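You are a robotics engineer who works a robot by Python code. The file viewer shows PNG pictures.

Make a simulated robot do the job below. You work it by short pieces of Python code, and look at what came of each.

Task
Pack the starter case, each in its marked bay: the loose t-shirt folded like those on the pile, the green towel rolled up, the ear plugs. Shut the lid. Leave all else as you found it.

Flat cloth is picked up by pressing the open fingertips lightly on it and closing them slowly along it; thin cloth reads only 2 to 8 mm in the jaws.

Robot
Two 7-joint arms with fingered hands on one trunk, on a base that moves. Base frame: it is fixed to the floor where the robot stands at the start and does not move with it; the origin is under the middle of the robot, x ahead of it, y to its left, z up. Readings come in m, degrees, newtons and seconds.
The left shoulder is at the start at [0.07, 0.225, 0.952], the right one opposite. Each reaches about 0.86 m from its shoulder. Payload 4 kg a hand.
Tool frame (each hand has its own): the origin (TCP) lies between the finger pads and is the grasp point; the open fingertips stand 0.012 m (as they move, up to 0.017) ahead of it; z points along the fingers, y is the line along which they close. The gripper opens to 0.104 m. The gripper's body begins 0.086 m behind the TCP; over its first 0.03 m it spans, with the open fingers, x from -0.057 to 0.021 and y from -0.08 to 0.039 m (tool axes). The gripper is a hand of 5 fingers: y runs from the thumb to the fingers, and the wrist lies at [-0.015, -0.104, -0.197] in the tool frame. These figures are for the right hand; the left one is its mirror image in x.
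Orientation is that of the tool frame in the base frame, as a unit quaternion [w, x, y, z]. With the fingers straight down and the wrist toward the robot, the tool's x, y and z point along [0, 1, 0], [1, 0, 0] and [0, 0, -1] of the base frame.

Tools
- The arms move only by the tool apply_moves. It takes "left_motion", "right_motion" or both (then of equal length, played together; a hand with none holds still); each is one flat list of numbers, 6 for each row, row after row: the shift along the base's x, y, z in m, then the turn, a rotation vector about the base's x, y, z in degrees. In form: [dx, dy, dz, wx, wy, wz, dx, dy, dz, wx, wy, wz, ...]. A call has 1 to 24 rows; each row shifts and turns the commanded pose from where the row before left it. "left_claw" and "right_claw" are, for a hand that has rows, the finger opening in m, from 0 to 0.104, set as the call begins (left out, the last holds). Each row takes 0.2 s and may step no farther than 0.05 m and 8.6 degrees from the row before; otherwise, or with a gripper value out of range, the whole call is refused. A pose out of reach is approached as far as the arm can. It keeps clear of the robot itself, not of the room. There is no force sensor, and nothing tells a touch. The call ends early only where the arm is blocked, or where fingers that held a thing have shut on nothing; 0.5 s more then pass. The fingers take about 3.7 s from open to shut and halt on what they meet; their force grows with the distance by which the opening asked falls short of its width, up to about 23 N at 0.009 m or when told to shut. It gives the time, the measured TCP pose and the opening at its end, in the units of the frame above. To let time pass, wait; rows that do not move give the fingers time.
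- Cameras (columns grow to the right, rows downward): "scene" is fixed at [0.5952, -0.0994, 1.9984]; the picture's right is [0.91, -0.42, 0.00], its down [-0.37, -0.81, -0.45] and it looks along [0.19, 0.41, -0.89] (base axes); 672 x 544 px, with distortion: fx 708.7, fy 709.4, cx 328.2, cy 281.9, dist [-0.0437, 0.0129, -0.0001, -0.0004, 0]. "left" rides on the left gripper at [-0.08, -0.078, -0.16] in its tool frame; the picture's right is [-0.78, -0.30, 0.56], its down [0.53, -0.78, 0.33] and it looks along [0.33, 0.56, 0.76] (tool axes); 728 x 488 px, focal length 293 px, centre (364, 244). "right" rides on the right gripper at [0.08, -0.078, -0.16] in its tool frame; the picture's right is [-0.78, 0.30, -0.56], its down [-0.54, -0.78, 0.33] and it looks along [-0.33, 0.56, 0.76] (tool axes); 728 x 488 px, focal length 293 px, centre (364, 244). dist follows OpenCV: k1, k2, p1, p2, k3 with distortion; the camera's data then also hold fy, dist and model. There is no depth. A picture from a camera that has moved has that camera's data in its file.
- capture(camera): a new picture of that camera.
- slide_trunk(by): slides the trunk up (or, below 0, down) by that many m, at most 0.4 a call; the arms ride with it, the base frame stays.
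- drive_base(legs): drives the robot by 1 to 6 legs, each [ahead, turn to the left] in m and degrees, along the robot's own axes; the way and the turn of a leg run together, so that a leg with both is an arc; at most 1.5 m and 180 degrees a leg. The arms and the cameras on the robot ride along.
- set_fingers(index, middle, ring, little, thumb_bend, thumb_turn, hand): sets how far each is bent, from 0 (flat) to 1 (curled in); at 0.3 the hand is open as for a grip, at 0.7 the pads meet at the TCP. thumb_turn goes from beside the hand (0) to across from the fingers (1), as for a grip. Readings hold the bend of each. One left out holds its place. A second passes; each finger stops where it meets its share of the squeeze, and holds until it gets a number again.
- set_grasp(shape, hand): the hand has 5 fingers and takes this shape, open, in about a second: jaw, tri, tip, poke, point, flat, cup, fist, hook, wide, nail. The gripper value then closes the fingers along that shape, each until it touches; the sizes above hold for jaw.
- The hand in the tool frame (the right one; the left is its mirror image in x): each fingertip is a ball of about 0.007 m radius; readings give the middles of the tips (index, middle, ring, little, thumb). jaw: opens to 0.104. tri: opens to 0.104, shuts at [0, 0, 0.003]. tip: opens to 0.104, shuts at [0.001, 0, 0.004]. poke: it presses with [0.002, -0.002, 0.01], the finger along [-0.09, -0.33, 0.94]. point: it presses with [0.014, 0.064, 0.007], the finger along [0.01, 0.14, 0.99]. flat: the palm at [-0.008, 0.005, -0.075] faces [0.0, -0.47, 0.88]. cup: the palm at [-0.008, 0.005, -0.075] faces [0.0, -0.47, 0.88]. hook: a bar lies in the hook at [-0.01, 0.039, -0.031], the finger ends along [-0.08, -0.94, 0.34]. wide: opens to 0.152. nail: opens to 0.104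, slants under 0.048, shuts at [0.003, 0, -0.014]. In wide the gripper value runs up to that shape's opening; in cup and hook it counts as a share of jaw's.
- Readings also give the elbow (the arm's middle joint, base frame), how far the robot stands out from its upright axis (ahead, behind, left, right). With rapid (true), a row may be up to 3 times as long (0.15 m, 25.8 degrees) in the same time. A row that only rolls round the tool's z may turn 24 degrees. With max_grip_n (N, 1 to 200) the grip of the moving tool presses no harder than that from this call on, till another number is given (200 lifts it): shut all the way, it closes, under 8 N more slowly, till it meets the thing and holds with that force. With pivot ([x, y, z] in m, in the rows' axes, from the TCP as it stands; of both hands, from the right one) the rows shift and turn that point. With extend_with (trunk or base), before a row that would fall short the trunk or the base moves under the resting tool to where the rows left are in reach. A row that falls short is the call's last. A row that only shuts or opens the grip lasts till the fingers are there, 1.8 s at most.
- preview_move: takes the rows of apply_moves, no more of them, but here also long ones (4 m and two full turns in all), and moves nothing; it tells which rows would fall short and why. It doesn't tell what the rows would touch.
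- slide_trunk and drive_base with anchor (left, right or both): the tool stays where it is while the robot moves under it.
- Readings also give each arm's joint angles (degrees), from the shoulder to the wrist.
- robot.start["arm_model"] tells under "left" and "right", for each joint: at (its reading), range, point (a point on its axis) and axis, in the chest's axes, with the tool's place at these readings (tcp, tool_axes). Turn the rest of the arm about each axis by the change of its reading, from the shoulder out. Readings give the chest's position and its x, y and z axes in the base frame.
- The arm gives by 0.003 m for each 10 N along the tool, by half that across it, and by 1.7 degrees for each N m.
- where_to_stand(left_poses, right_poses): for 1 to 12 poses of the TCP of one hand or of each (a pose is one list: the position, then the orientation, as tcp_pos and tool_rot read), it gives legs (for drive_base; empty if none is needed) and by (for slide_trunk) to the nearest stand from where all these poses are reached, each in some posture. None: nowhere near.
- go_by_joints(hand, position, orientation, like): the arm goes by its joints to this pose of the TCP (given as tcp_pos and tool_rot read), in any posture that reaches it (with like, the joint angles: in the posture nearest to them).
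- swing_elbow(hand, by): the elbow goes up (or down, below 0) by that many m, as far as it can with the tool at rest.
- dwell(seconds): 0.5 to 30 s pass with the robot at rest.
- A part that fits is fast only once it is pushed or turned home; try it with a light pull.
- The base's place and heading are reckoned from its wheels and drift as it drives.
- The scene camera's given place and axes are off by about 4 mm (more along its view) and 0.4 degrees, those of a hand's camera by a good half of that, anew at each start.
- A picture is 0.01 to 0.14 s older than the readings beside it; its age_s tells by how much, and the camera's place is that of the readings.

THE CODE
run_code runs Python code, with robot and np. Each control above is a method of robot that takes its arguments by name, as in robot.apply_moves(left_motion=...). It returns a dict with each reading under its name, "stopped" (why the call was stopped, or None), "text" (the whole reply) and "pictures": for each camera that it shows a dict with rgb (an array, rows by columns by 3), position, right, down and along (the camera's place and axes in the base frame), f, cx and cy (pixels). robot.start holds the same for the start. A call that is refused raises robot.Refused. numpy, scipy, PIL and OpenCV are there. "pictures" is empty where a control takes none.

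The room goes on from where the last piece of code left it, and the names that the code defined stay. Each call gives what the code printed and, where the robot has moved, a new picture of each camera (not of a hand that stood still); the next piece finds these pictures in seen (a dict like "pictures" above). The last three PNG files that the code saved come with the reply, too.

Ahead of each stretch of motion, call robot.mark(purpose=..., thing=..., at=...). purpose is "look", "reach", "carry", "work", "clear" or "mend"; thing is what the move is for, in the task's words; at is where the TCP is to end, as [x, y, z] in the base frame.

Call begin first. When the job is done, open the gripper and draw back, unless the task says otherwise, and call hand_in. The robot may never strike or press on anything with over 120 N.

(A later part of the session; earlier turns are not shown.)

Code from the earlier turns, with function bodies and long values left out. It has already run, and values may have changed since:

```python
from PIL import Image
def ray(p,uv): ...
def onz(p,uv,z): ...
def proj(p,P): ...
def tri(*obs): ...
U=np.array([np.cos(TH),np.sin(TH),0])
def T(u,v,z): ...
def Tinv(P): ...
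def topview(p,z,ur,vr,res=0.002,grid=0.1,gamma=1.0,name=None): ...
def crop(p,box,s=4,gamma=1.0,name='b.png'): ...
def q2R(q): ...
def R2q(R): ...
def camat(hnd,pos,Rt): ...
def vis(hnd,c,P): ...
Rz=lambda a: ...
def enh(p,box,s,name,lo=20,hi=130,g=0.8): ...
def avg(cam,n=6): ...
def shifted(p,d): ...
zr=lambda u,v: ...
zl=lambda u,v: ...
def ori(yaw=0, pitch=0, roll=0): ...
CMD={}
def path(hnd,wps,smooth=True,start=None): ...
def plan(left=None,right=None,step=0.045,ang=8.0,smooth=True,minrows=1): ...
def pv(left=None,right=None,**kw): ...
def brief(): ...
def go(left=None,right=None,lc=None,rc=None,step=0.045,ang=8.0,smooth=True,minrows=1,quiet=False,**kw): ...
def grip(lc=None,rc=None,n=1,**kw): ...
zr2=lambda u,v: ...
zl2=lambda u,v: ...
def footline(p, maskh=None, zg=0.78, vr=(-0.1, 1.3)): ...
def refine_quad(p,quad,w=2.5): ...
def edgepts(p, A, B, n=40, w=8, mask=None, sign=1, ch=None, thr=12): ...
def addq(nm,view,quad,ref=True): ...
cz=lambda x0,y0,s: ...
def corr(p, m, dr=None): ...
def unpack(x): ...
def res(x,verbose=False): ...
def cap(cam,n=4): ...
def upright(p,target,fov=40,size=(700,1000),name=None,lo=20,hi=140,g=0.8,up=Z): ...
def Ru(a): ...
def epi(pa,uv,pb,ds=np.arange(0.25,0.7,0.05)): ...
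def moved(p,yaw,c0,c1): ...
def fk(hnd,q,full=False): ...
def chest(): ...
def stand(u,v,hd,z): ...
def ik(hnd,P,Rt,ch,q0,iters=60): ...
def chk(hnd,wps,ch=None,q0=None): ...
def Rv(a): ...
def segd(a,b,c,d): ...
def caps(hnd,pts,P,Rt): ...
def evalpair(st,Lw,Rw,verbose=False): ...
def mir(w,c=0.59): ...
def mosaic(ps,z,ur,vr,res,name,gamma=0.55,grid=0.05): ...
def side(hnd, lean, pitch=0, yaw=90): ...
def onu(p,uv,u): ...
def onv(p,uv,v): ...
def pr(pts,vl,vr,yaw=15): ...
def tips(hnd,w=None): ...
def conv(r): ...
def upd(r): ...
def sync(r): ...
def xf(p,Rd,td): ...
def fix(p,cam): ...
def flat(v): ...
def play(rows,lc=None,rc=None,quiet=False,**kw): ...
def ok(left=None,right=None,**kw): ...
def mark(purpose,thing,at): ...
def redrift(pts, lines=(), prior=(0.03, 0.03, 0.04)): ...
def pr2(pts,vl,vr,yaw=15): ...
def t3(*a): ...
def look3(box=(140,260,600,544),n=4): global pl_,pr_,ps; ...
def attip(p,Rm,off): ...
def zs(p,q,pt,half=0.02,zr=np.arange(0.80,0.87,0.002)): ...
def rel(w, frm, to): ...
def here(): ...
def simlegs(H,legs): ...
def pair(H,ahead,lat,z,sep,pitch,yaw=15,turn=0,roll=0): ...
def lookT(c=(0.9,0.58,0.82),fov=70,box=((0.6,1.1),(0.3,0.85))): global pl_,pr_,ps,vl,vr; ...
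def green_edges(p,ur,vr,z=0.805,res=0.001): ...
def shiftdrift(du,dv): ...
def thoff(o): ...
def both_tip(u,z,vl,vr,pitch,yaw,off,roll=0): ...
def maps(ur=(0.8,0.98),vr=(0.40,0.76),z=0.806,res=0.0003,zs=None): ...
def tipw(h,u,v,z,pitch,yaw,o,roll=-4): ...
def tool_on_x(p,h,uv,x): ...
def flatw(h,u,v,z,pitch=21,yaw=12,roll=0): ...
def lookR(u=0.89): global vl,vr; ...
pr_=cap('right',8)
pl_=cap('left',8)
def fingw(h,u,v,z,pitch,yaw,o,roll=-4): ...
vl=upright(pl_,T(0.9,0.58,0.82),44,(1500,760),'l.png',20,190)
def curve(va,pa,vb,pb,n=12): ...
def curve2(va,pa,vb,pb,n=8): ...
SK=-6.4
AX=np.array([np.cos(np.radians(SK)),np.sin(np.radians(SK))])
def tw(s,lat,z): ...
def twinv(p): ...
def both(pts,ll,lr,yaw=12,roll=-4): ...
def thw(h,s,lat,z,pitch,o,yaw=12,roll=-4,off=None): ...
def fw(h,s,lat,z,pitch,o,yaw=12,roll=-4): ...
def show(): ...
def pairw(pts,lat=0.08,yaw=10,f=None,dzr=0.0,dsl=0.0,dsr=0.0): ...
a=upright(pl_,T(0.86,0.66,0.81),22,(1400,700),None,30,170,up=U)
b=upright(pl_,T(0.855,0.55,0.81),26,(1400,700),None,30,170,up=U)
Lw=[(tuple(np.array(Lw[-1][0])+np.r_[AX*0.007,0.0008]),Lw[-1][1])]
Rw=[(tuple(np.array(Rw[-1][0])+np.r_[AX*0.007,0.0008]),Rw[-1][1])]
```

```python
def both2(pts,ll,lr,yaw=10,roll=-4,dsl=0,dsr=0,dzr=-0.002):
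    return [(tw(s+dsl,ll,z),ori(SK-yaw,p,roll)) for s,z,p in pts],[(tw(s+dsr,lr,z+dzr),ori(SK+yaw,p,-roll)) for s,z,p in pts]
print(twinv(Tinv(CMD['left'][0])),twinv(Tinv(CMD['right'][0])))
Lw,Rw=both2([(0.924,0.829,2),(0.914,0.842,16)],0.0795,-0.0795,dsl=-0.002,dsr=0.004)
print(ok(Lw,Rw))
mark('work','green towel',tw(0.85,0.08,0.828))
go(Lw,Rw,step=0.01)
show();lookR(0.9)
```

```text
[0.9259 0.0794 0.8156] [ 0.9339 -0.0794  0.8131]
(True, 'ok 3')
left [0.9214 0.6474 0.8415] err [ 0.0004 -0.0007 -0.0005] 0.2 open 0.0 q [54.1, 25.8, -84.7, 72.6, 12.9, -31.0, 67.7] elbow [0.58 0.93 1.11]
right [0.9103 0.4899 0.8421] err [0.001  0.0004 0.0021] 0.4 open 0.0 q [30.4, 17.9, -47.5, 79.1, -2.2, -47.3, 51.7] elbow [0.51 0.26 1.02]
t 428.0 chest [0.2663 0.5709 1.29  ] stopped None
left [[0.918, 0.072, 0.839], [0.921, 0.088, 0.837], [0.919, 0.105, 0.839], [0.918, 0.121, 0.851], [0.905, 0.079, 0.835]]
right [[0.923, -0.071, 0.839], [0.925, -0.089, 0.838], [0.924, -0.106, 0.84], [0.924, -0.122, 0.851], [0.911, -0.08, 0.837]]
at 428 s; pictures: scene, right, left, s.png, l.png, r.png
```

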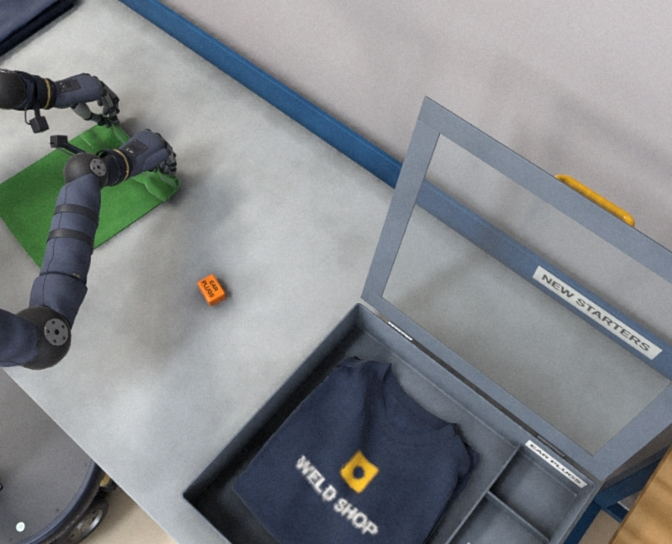

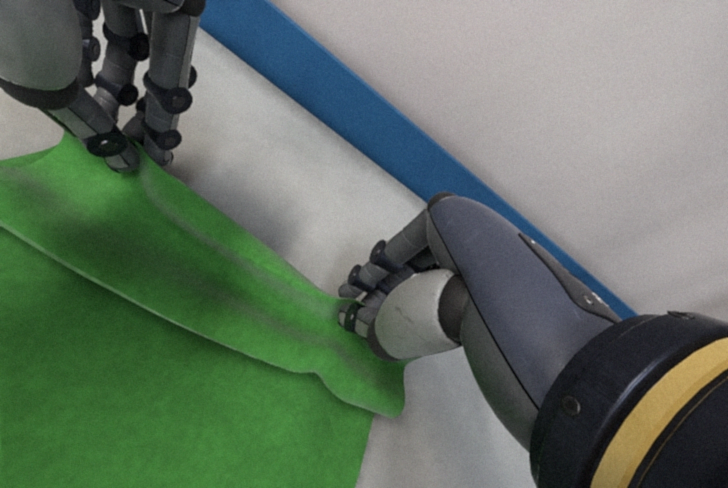

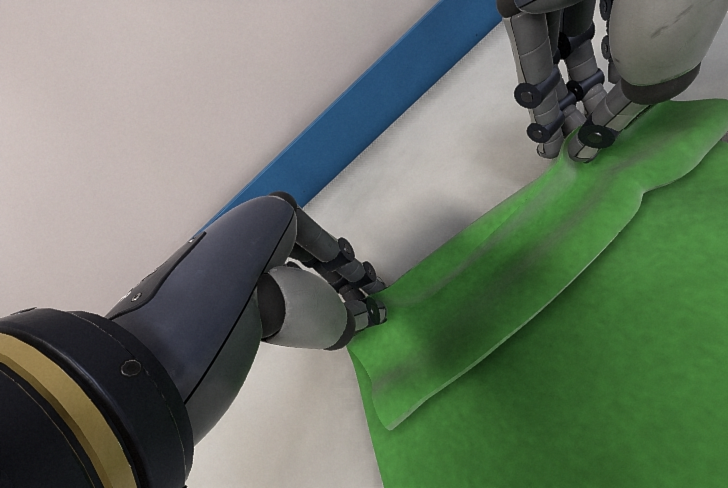

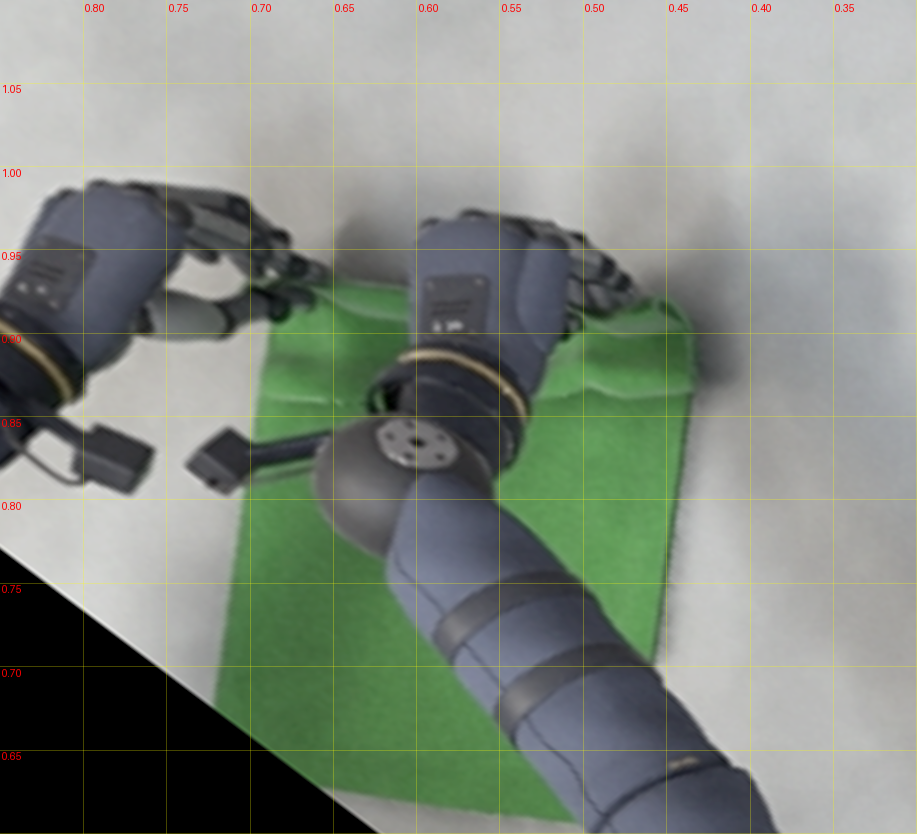

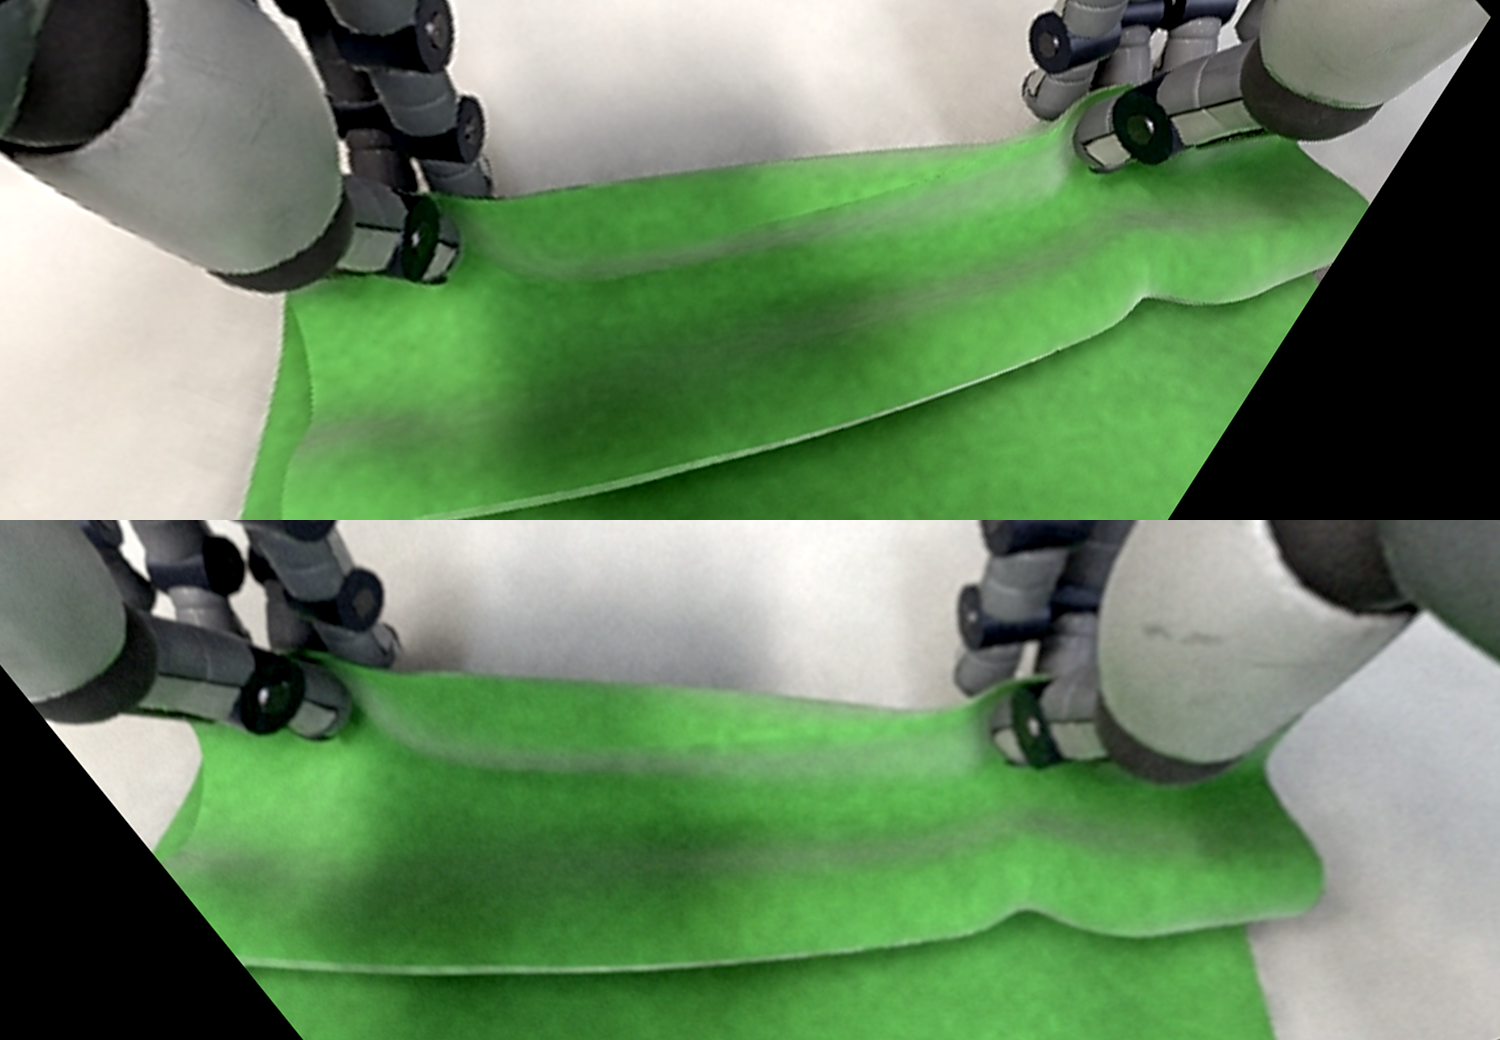

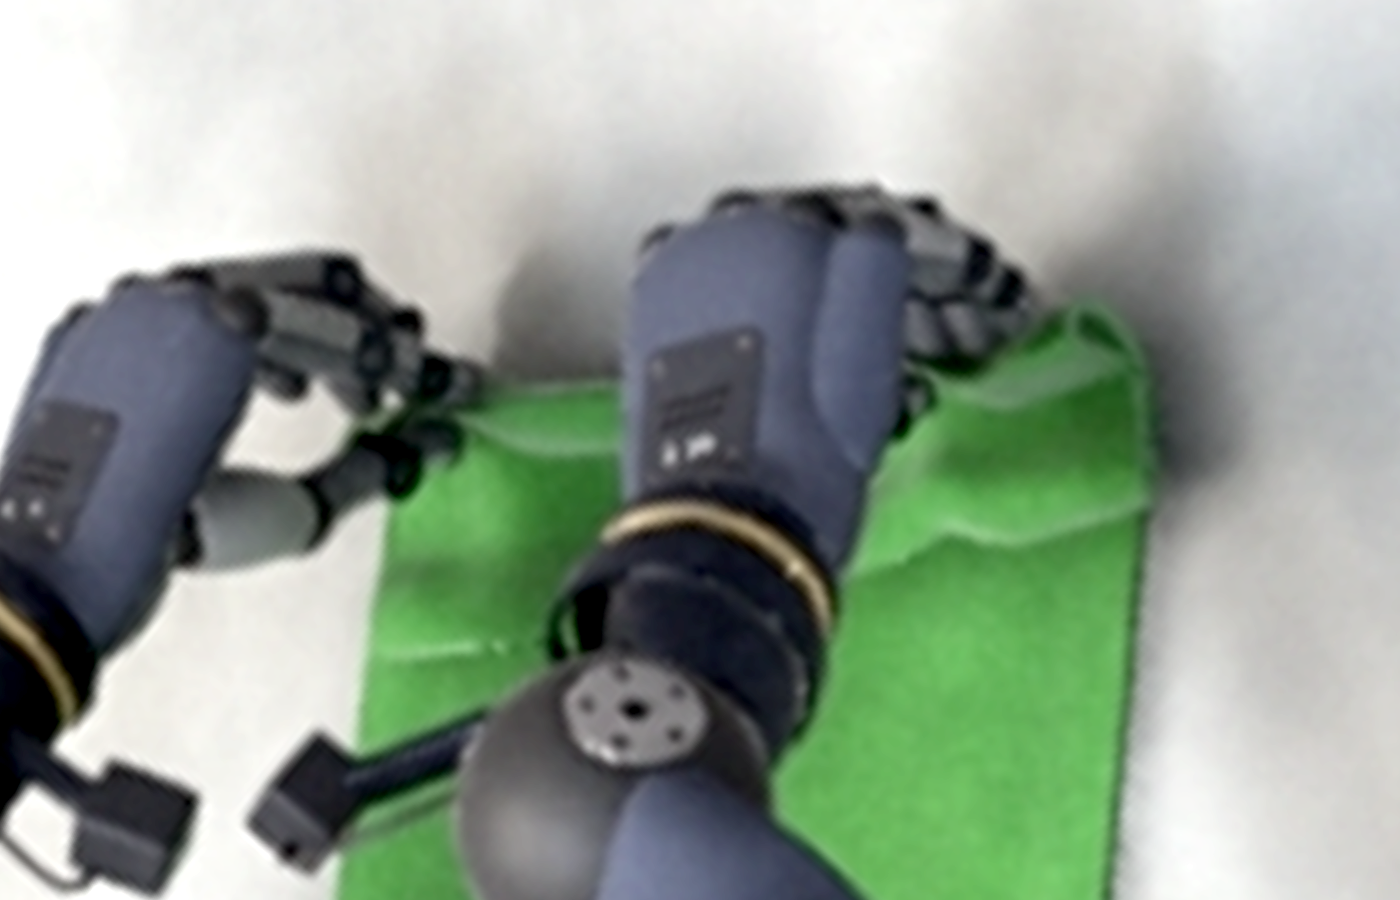

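```python
Lw,Rw=both2([(0.896,0.851,29),(0.872,0.852,41),(0.853,0.843,48)],0.0795,-0.0795,yaw=11,dsl=-0.002,dsr=0.002)
print(ok(Lw,Rw))
go(Lw,Rw,step=0.012)
show();lookR(0.87)
```

```text
(True, 'ok 5')
left [0.8604 0.654  0.8434] err [-0.     -0.001   0.0004] 0.3 open 0.0 q [11.6, 20.5, -40.6, 80.4, -97.6, -14.5, 125.9] elbow [0.41 0.9  0.98]
right [0.8479 0.4973 0.8428] err [0.0012 0.0008 0.0018] 0.2 open 0.0 q [3.9, 12.0, -34.2, 84.1, -85.2, -25.2, 103.3] elbow [0.38 0.29 0.97]
t 430.4 chest [0.2666 0.5706 1.2893] stopped None
left [[0.857, 0.07, 0.846], [0.863, 0.087, 0.845], [0.859, 0.105, 0.842], [0.853, 0.122, 0.851], [0.849, 0.078, 0.835]]
right [[0.862, -0.071, 0.844], [0.864, -0.089, 0.842], [0.862, -0.104, 0.841], [0.859, -0.122, 0.85], [0.852, -0.078, 0.834]]
at 432 s; pictures: scene, right, left, s.png, l.png, r.png
```

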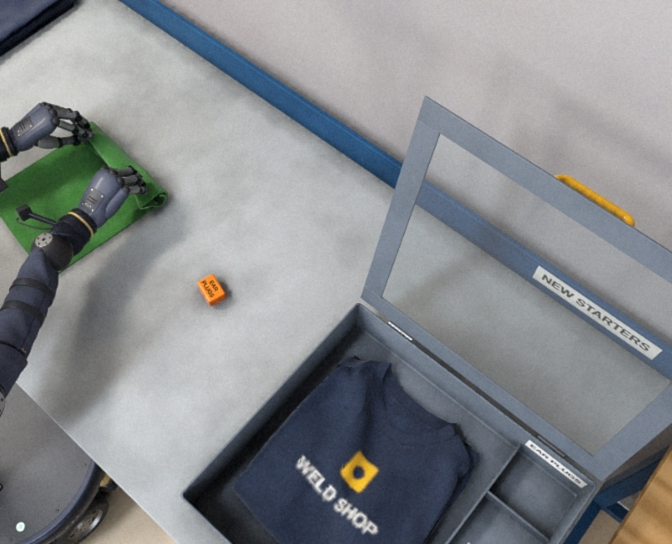

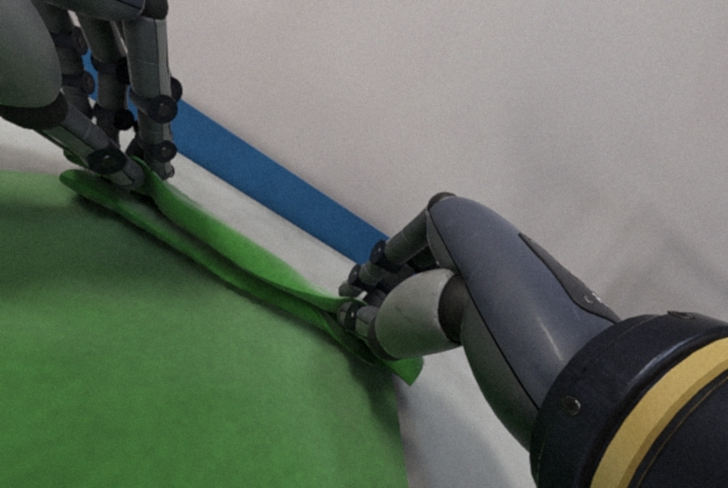

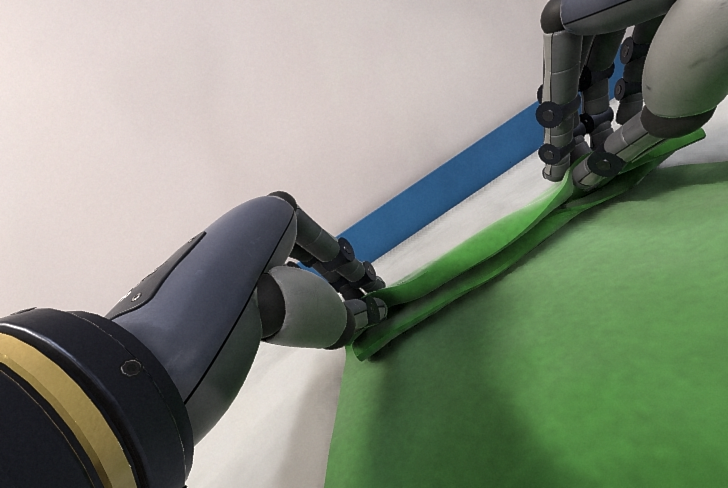

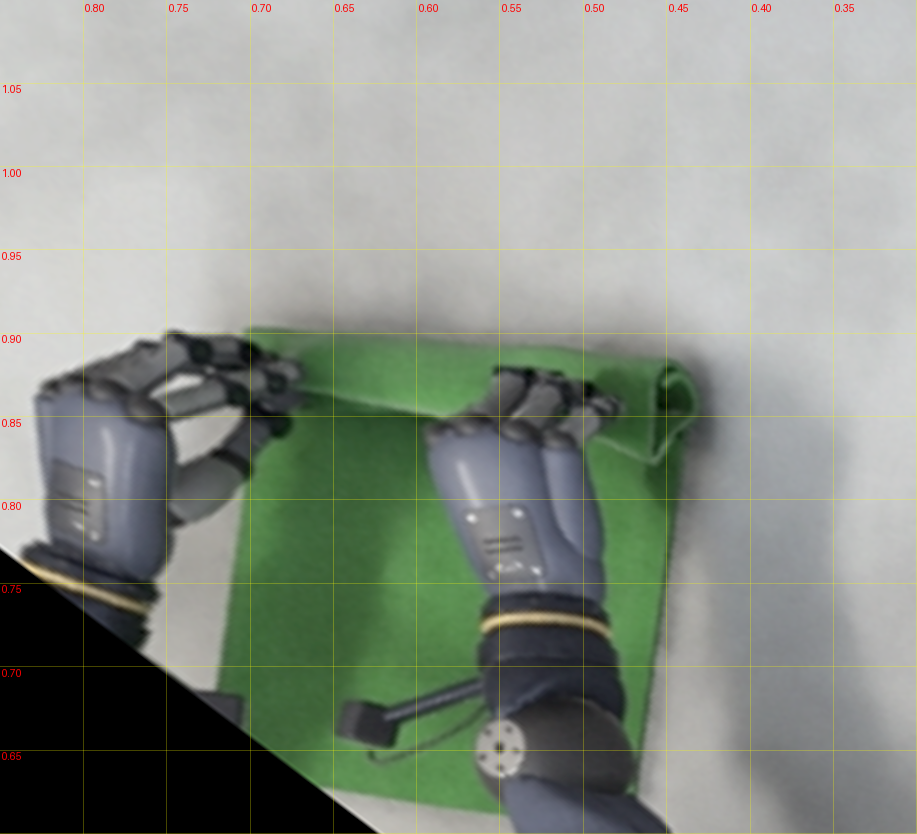

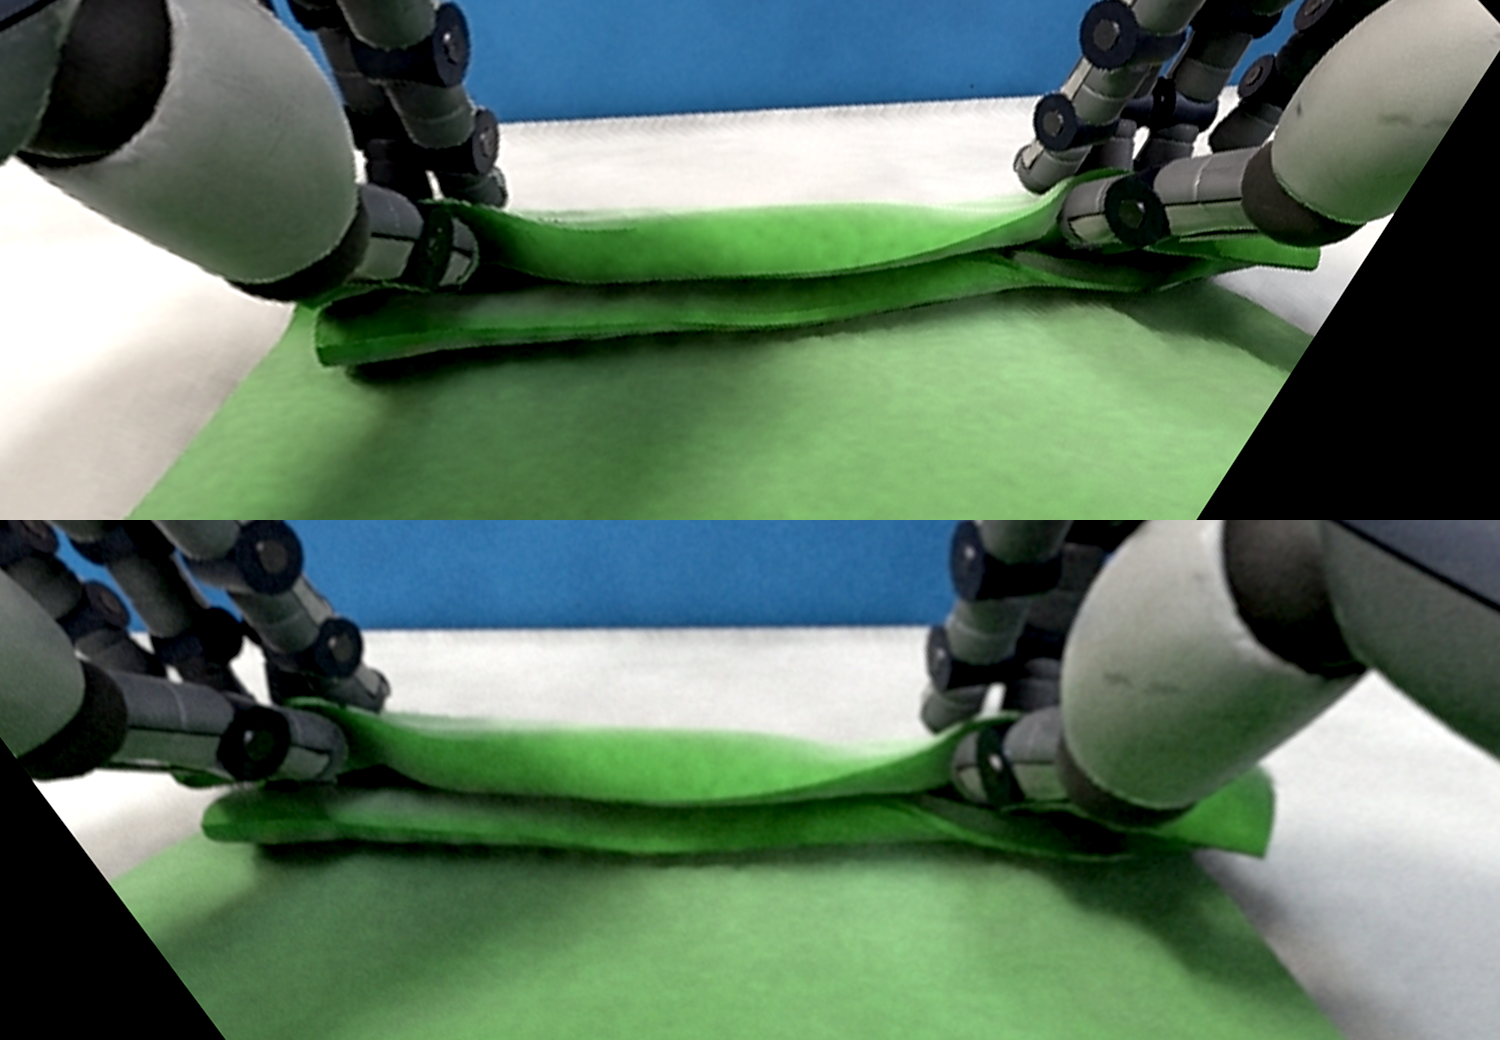

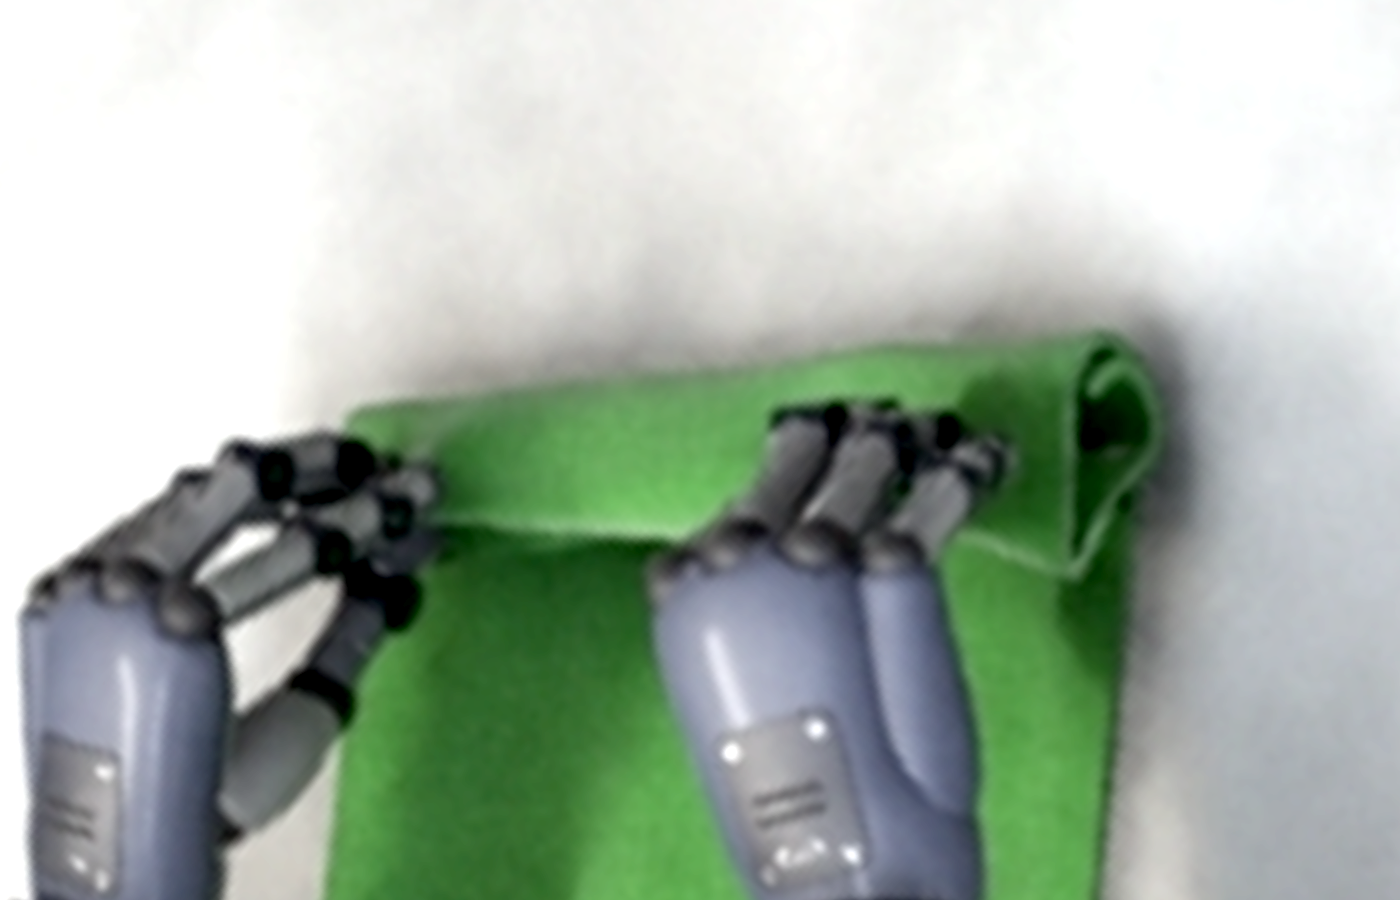

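```python
Lw,Rw=both2([(0.839,0.838,50),(0.830,0.8265,50)],0.0795,-0.0795,yaw=11,dsl=-0.003,dsr=0.002)
print(ok(Lw,Rw))
go(Lw,Rw,step=0.009)
show();lookR(0.85)
```

```text
(True, 'ok 1')
left [0.8366 0.6569 0.8273] err [-0.     -0.0007  0.0008] 0.4 open 0.0 q [11.3, 23.9, -47.5, 79.6, -104.9, -22.7, 136.6] elbow [0.4  0.92 0.99]
right [0.8246 0.4999 0.8266] err [0.0008 0.0008 0.0021] 0.3 open 0.0 q [2.4, 13.8, -38.4, 82.4, -95.7, -30.3, 115.5] elbow [0.37 0.28 0.97]
t 433.2 chest [0.2664 0.5708 1.2893] stopped None
left [[0.834, 0.071, 0.83], [0.839, 0.087, 0.829], [0.835, 0.105, 0.826], [0.829, 0.122, 0.835], [0.824, 0.079, 0.819]]
right [[0.838, -0.072, 0.828], [0.84, -0.088, 0.826], [0.839, -0.105, 0.825], [0.835, -0.122, 0.833], [0.829, -0.079, 0.817]]
at 433 s; pictures: scene, right, left, s.png, l.png, r.png
```

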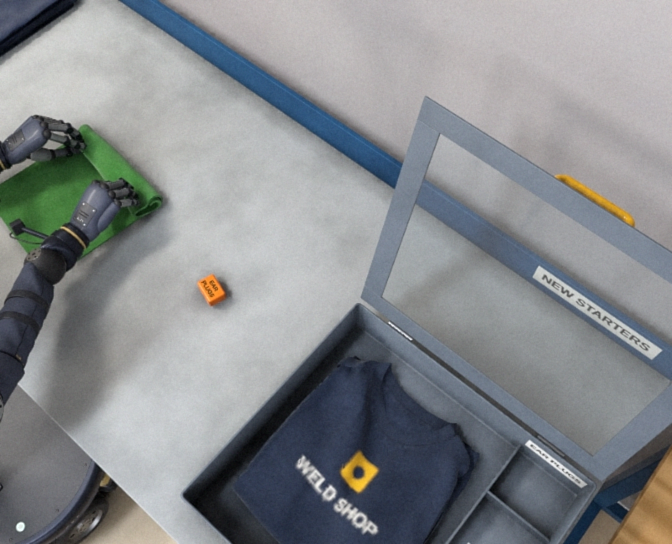

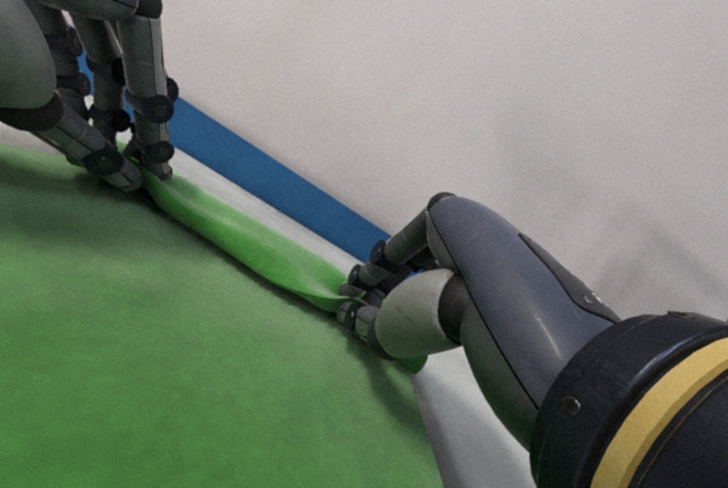

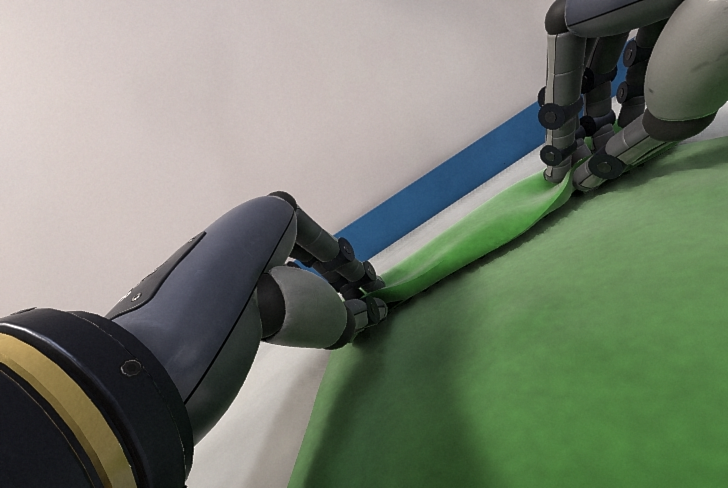

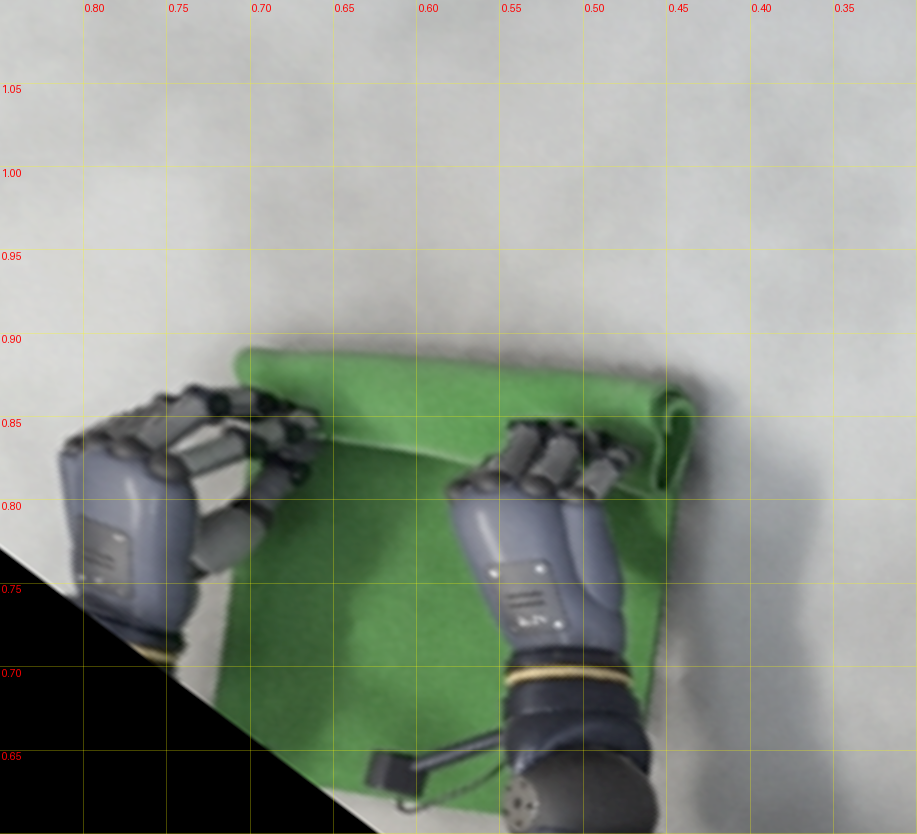

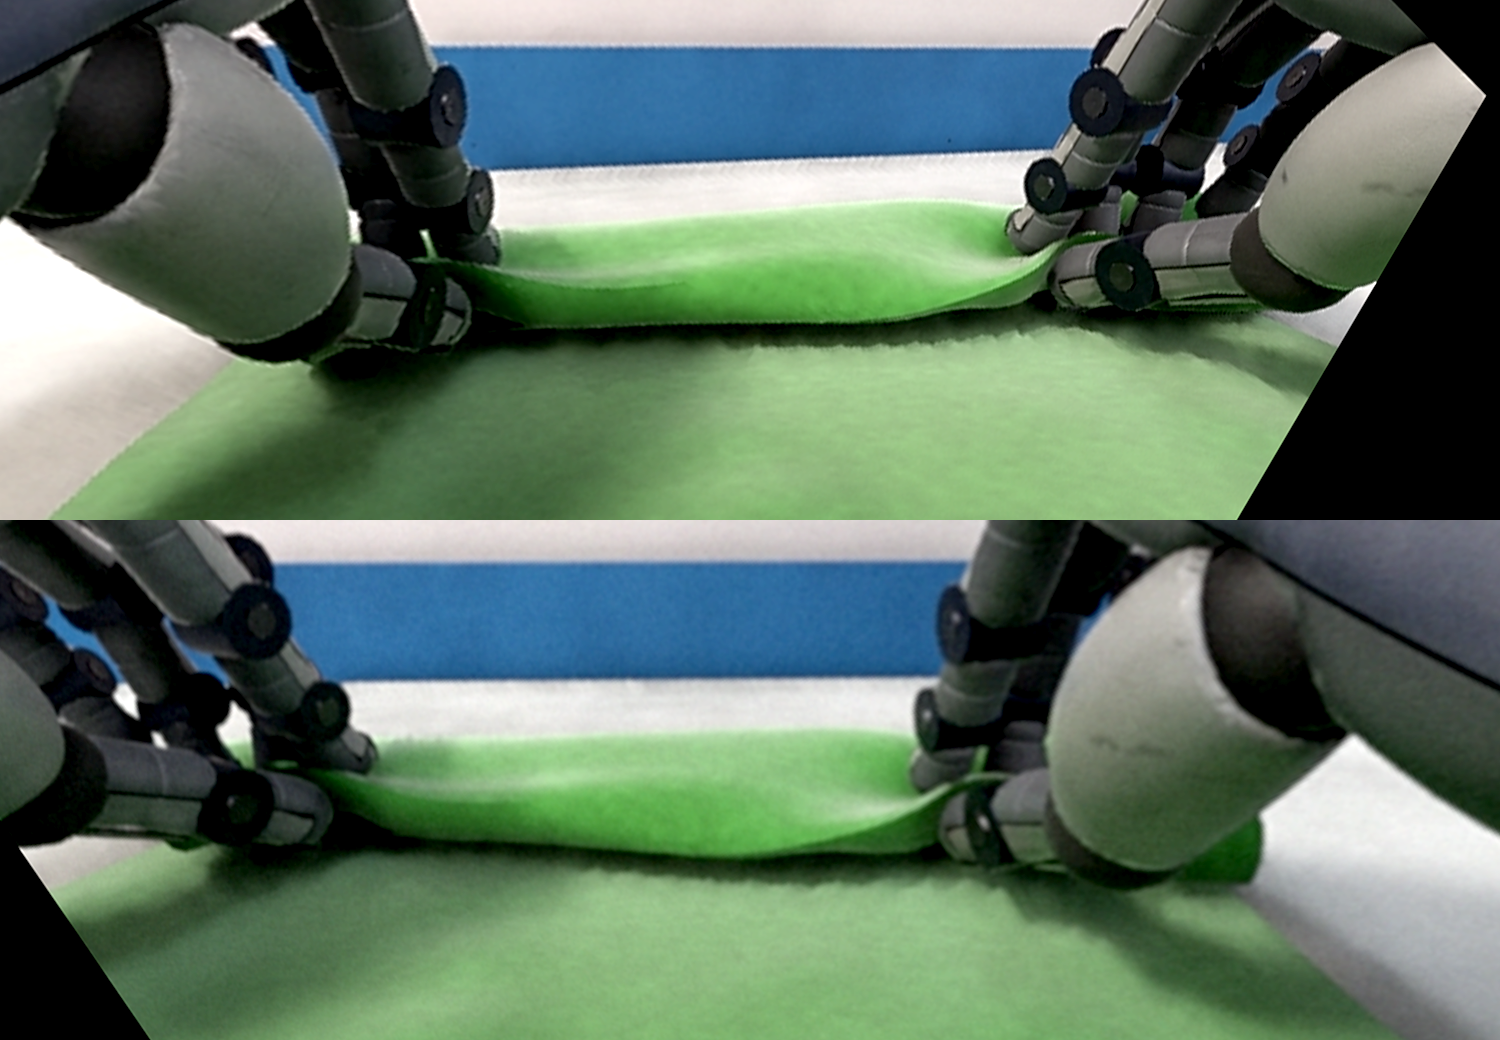

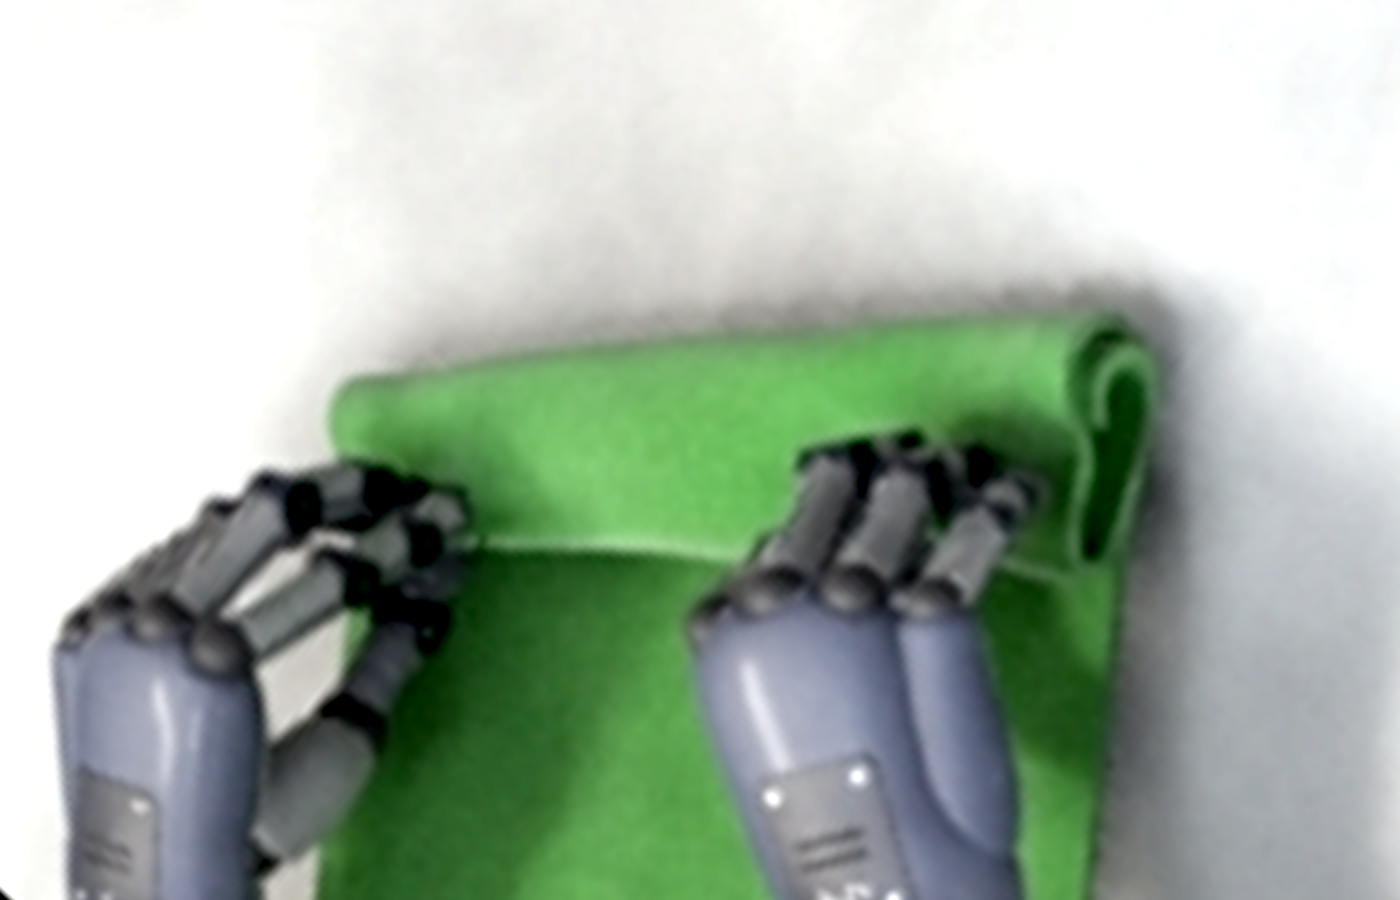

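```python
print('rear top',[twinv(Tinv(onu(vl,px,u))) for px,u in(((520,228),0.872),((780,208),0.865),((930,201),0.86))])
Lw,Rw=pairw([(0.819,0.8185,47,0.012),(0.811,0.8185,42,0.028),(0.807,0.818,35,0.044),(0.807,0.818,26,0.060)],lat=0.083,yaw=11,dzr=-0.002,dsl=-0.001,dsr=0.003)
print(ok(Lw,Rw))
mark('reach','green towel',tw(0.845,0.08,0.816))
go(Lw,Rw,lc=0.064,rc=0.064,minrows=11)
show();lookR(0.85);maps((0.76,0.92),(0.41,0.73),z=0.815,zs=0.815)
```

```text
rear top [array([0.8646, 0.0626, 0.8276]), array([ 0.8654, -0.0077,  0.8303]), array([ 0.8653, -0.0518,  0.8308])]
(True, 'ok 3')
left [0.8471 0.6528 0.8373] err [ 0.0001 -0.0011  0.0002] 0.2 open 0.0633 q [30.3, 32.1, -64.8, 90.1, -15.0, -31.8, 70.9] elbow [0.48 0.96 1.04]
right [0.8345 0.5016 0.8363] err [0.0007 0.0012 0.0012] 0.4 open 0.0646 q [12.2, 18.4, -42.3, 93.9, -25.1, -42.8, 59.3] elbow [0.42 0.26 0.98]
t 435.9 chest [0.2667 0.5706 1.2895] stopped None
left [[0.872, 0.064, 0.852], [0.877, 0.079, 0.85], [0.878, 0.096, 0.852], [0.879, 0.112, 0.864], [0.804, 0.081, 0.818]]
right [[0.878, -0.063, 0.851], [0.881, -0.079, 0.848], [0.883, -0.097, 0.852], [0.878, -0.112, 0.858], [0.807, -0.082, 0.815]]
at 436 s; pictures: scene, right, left, l.png, r.png, s.png
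```

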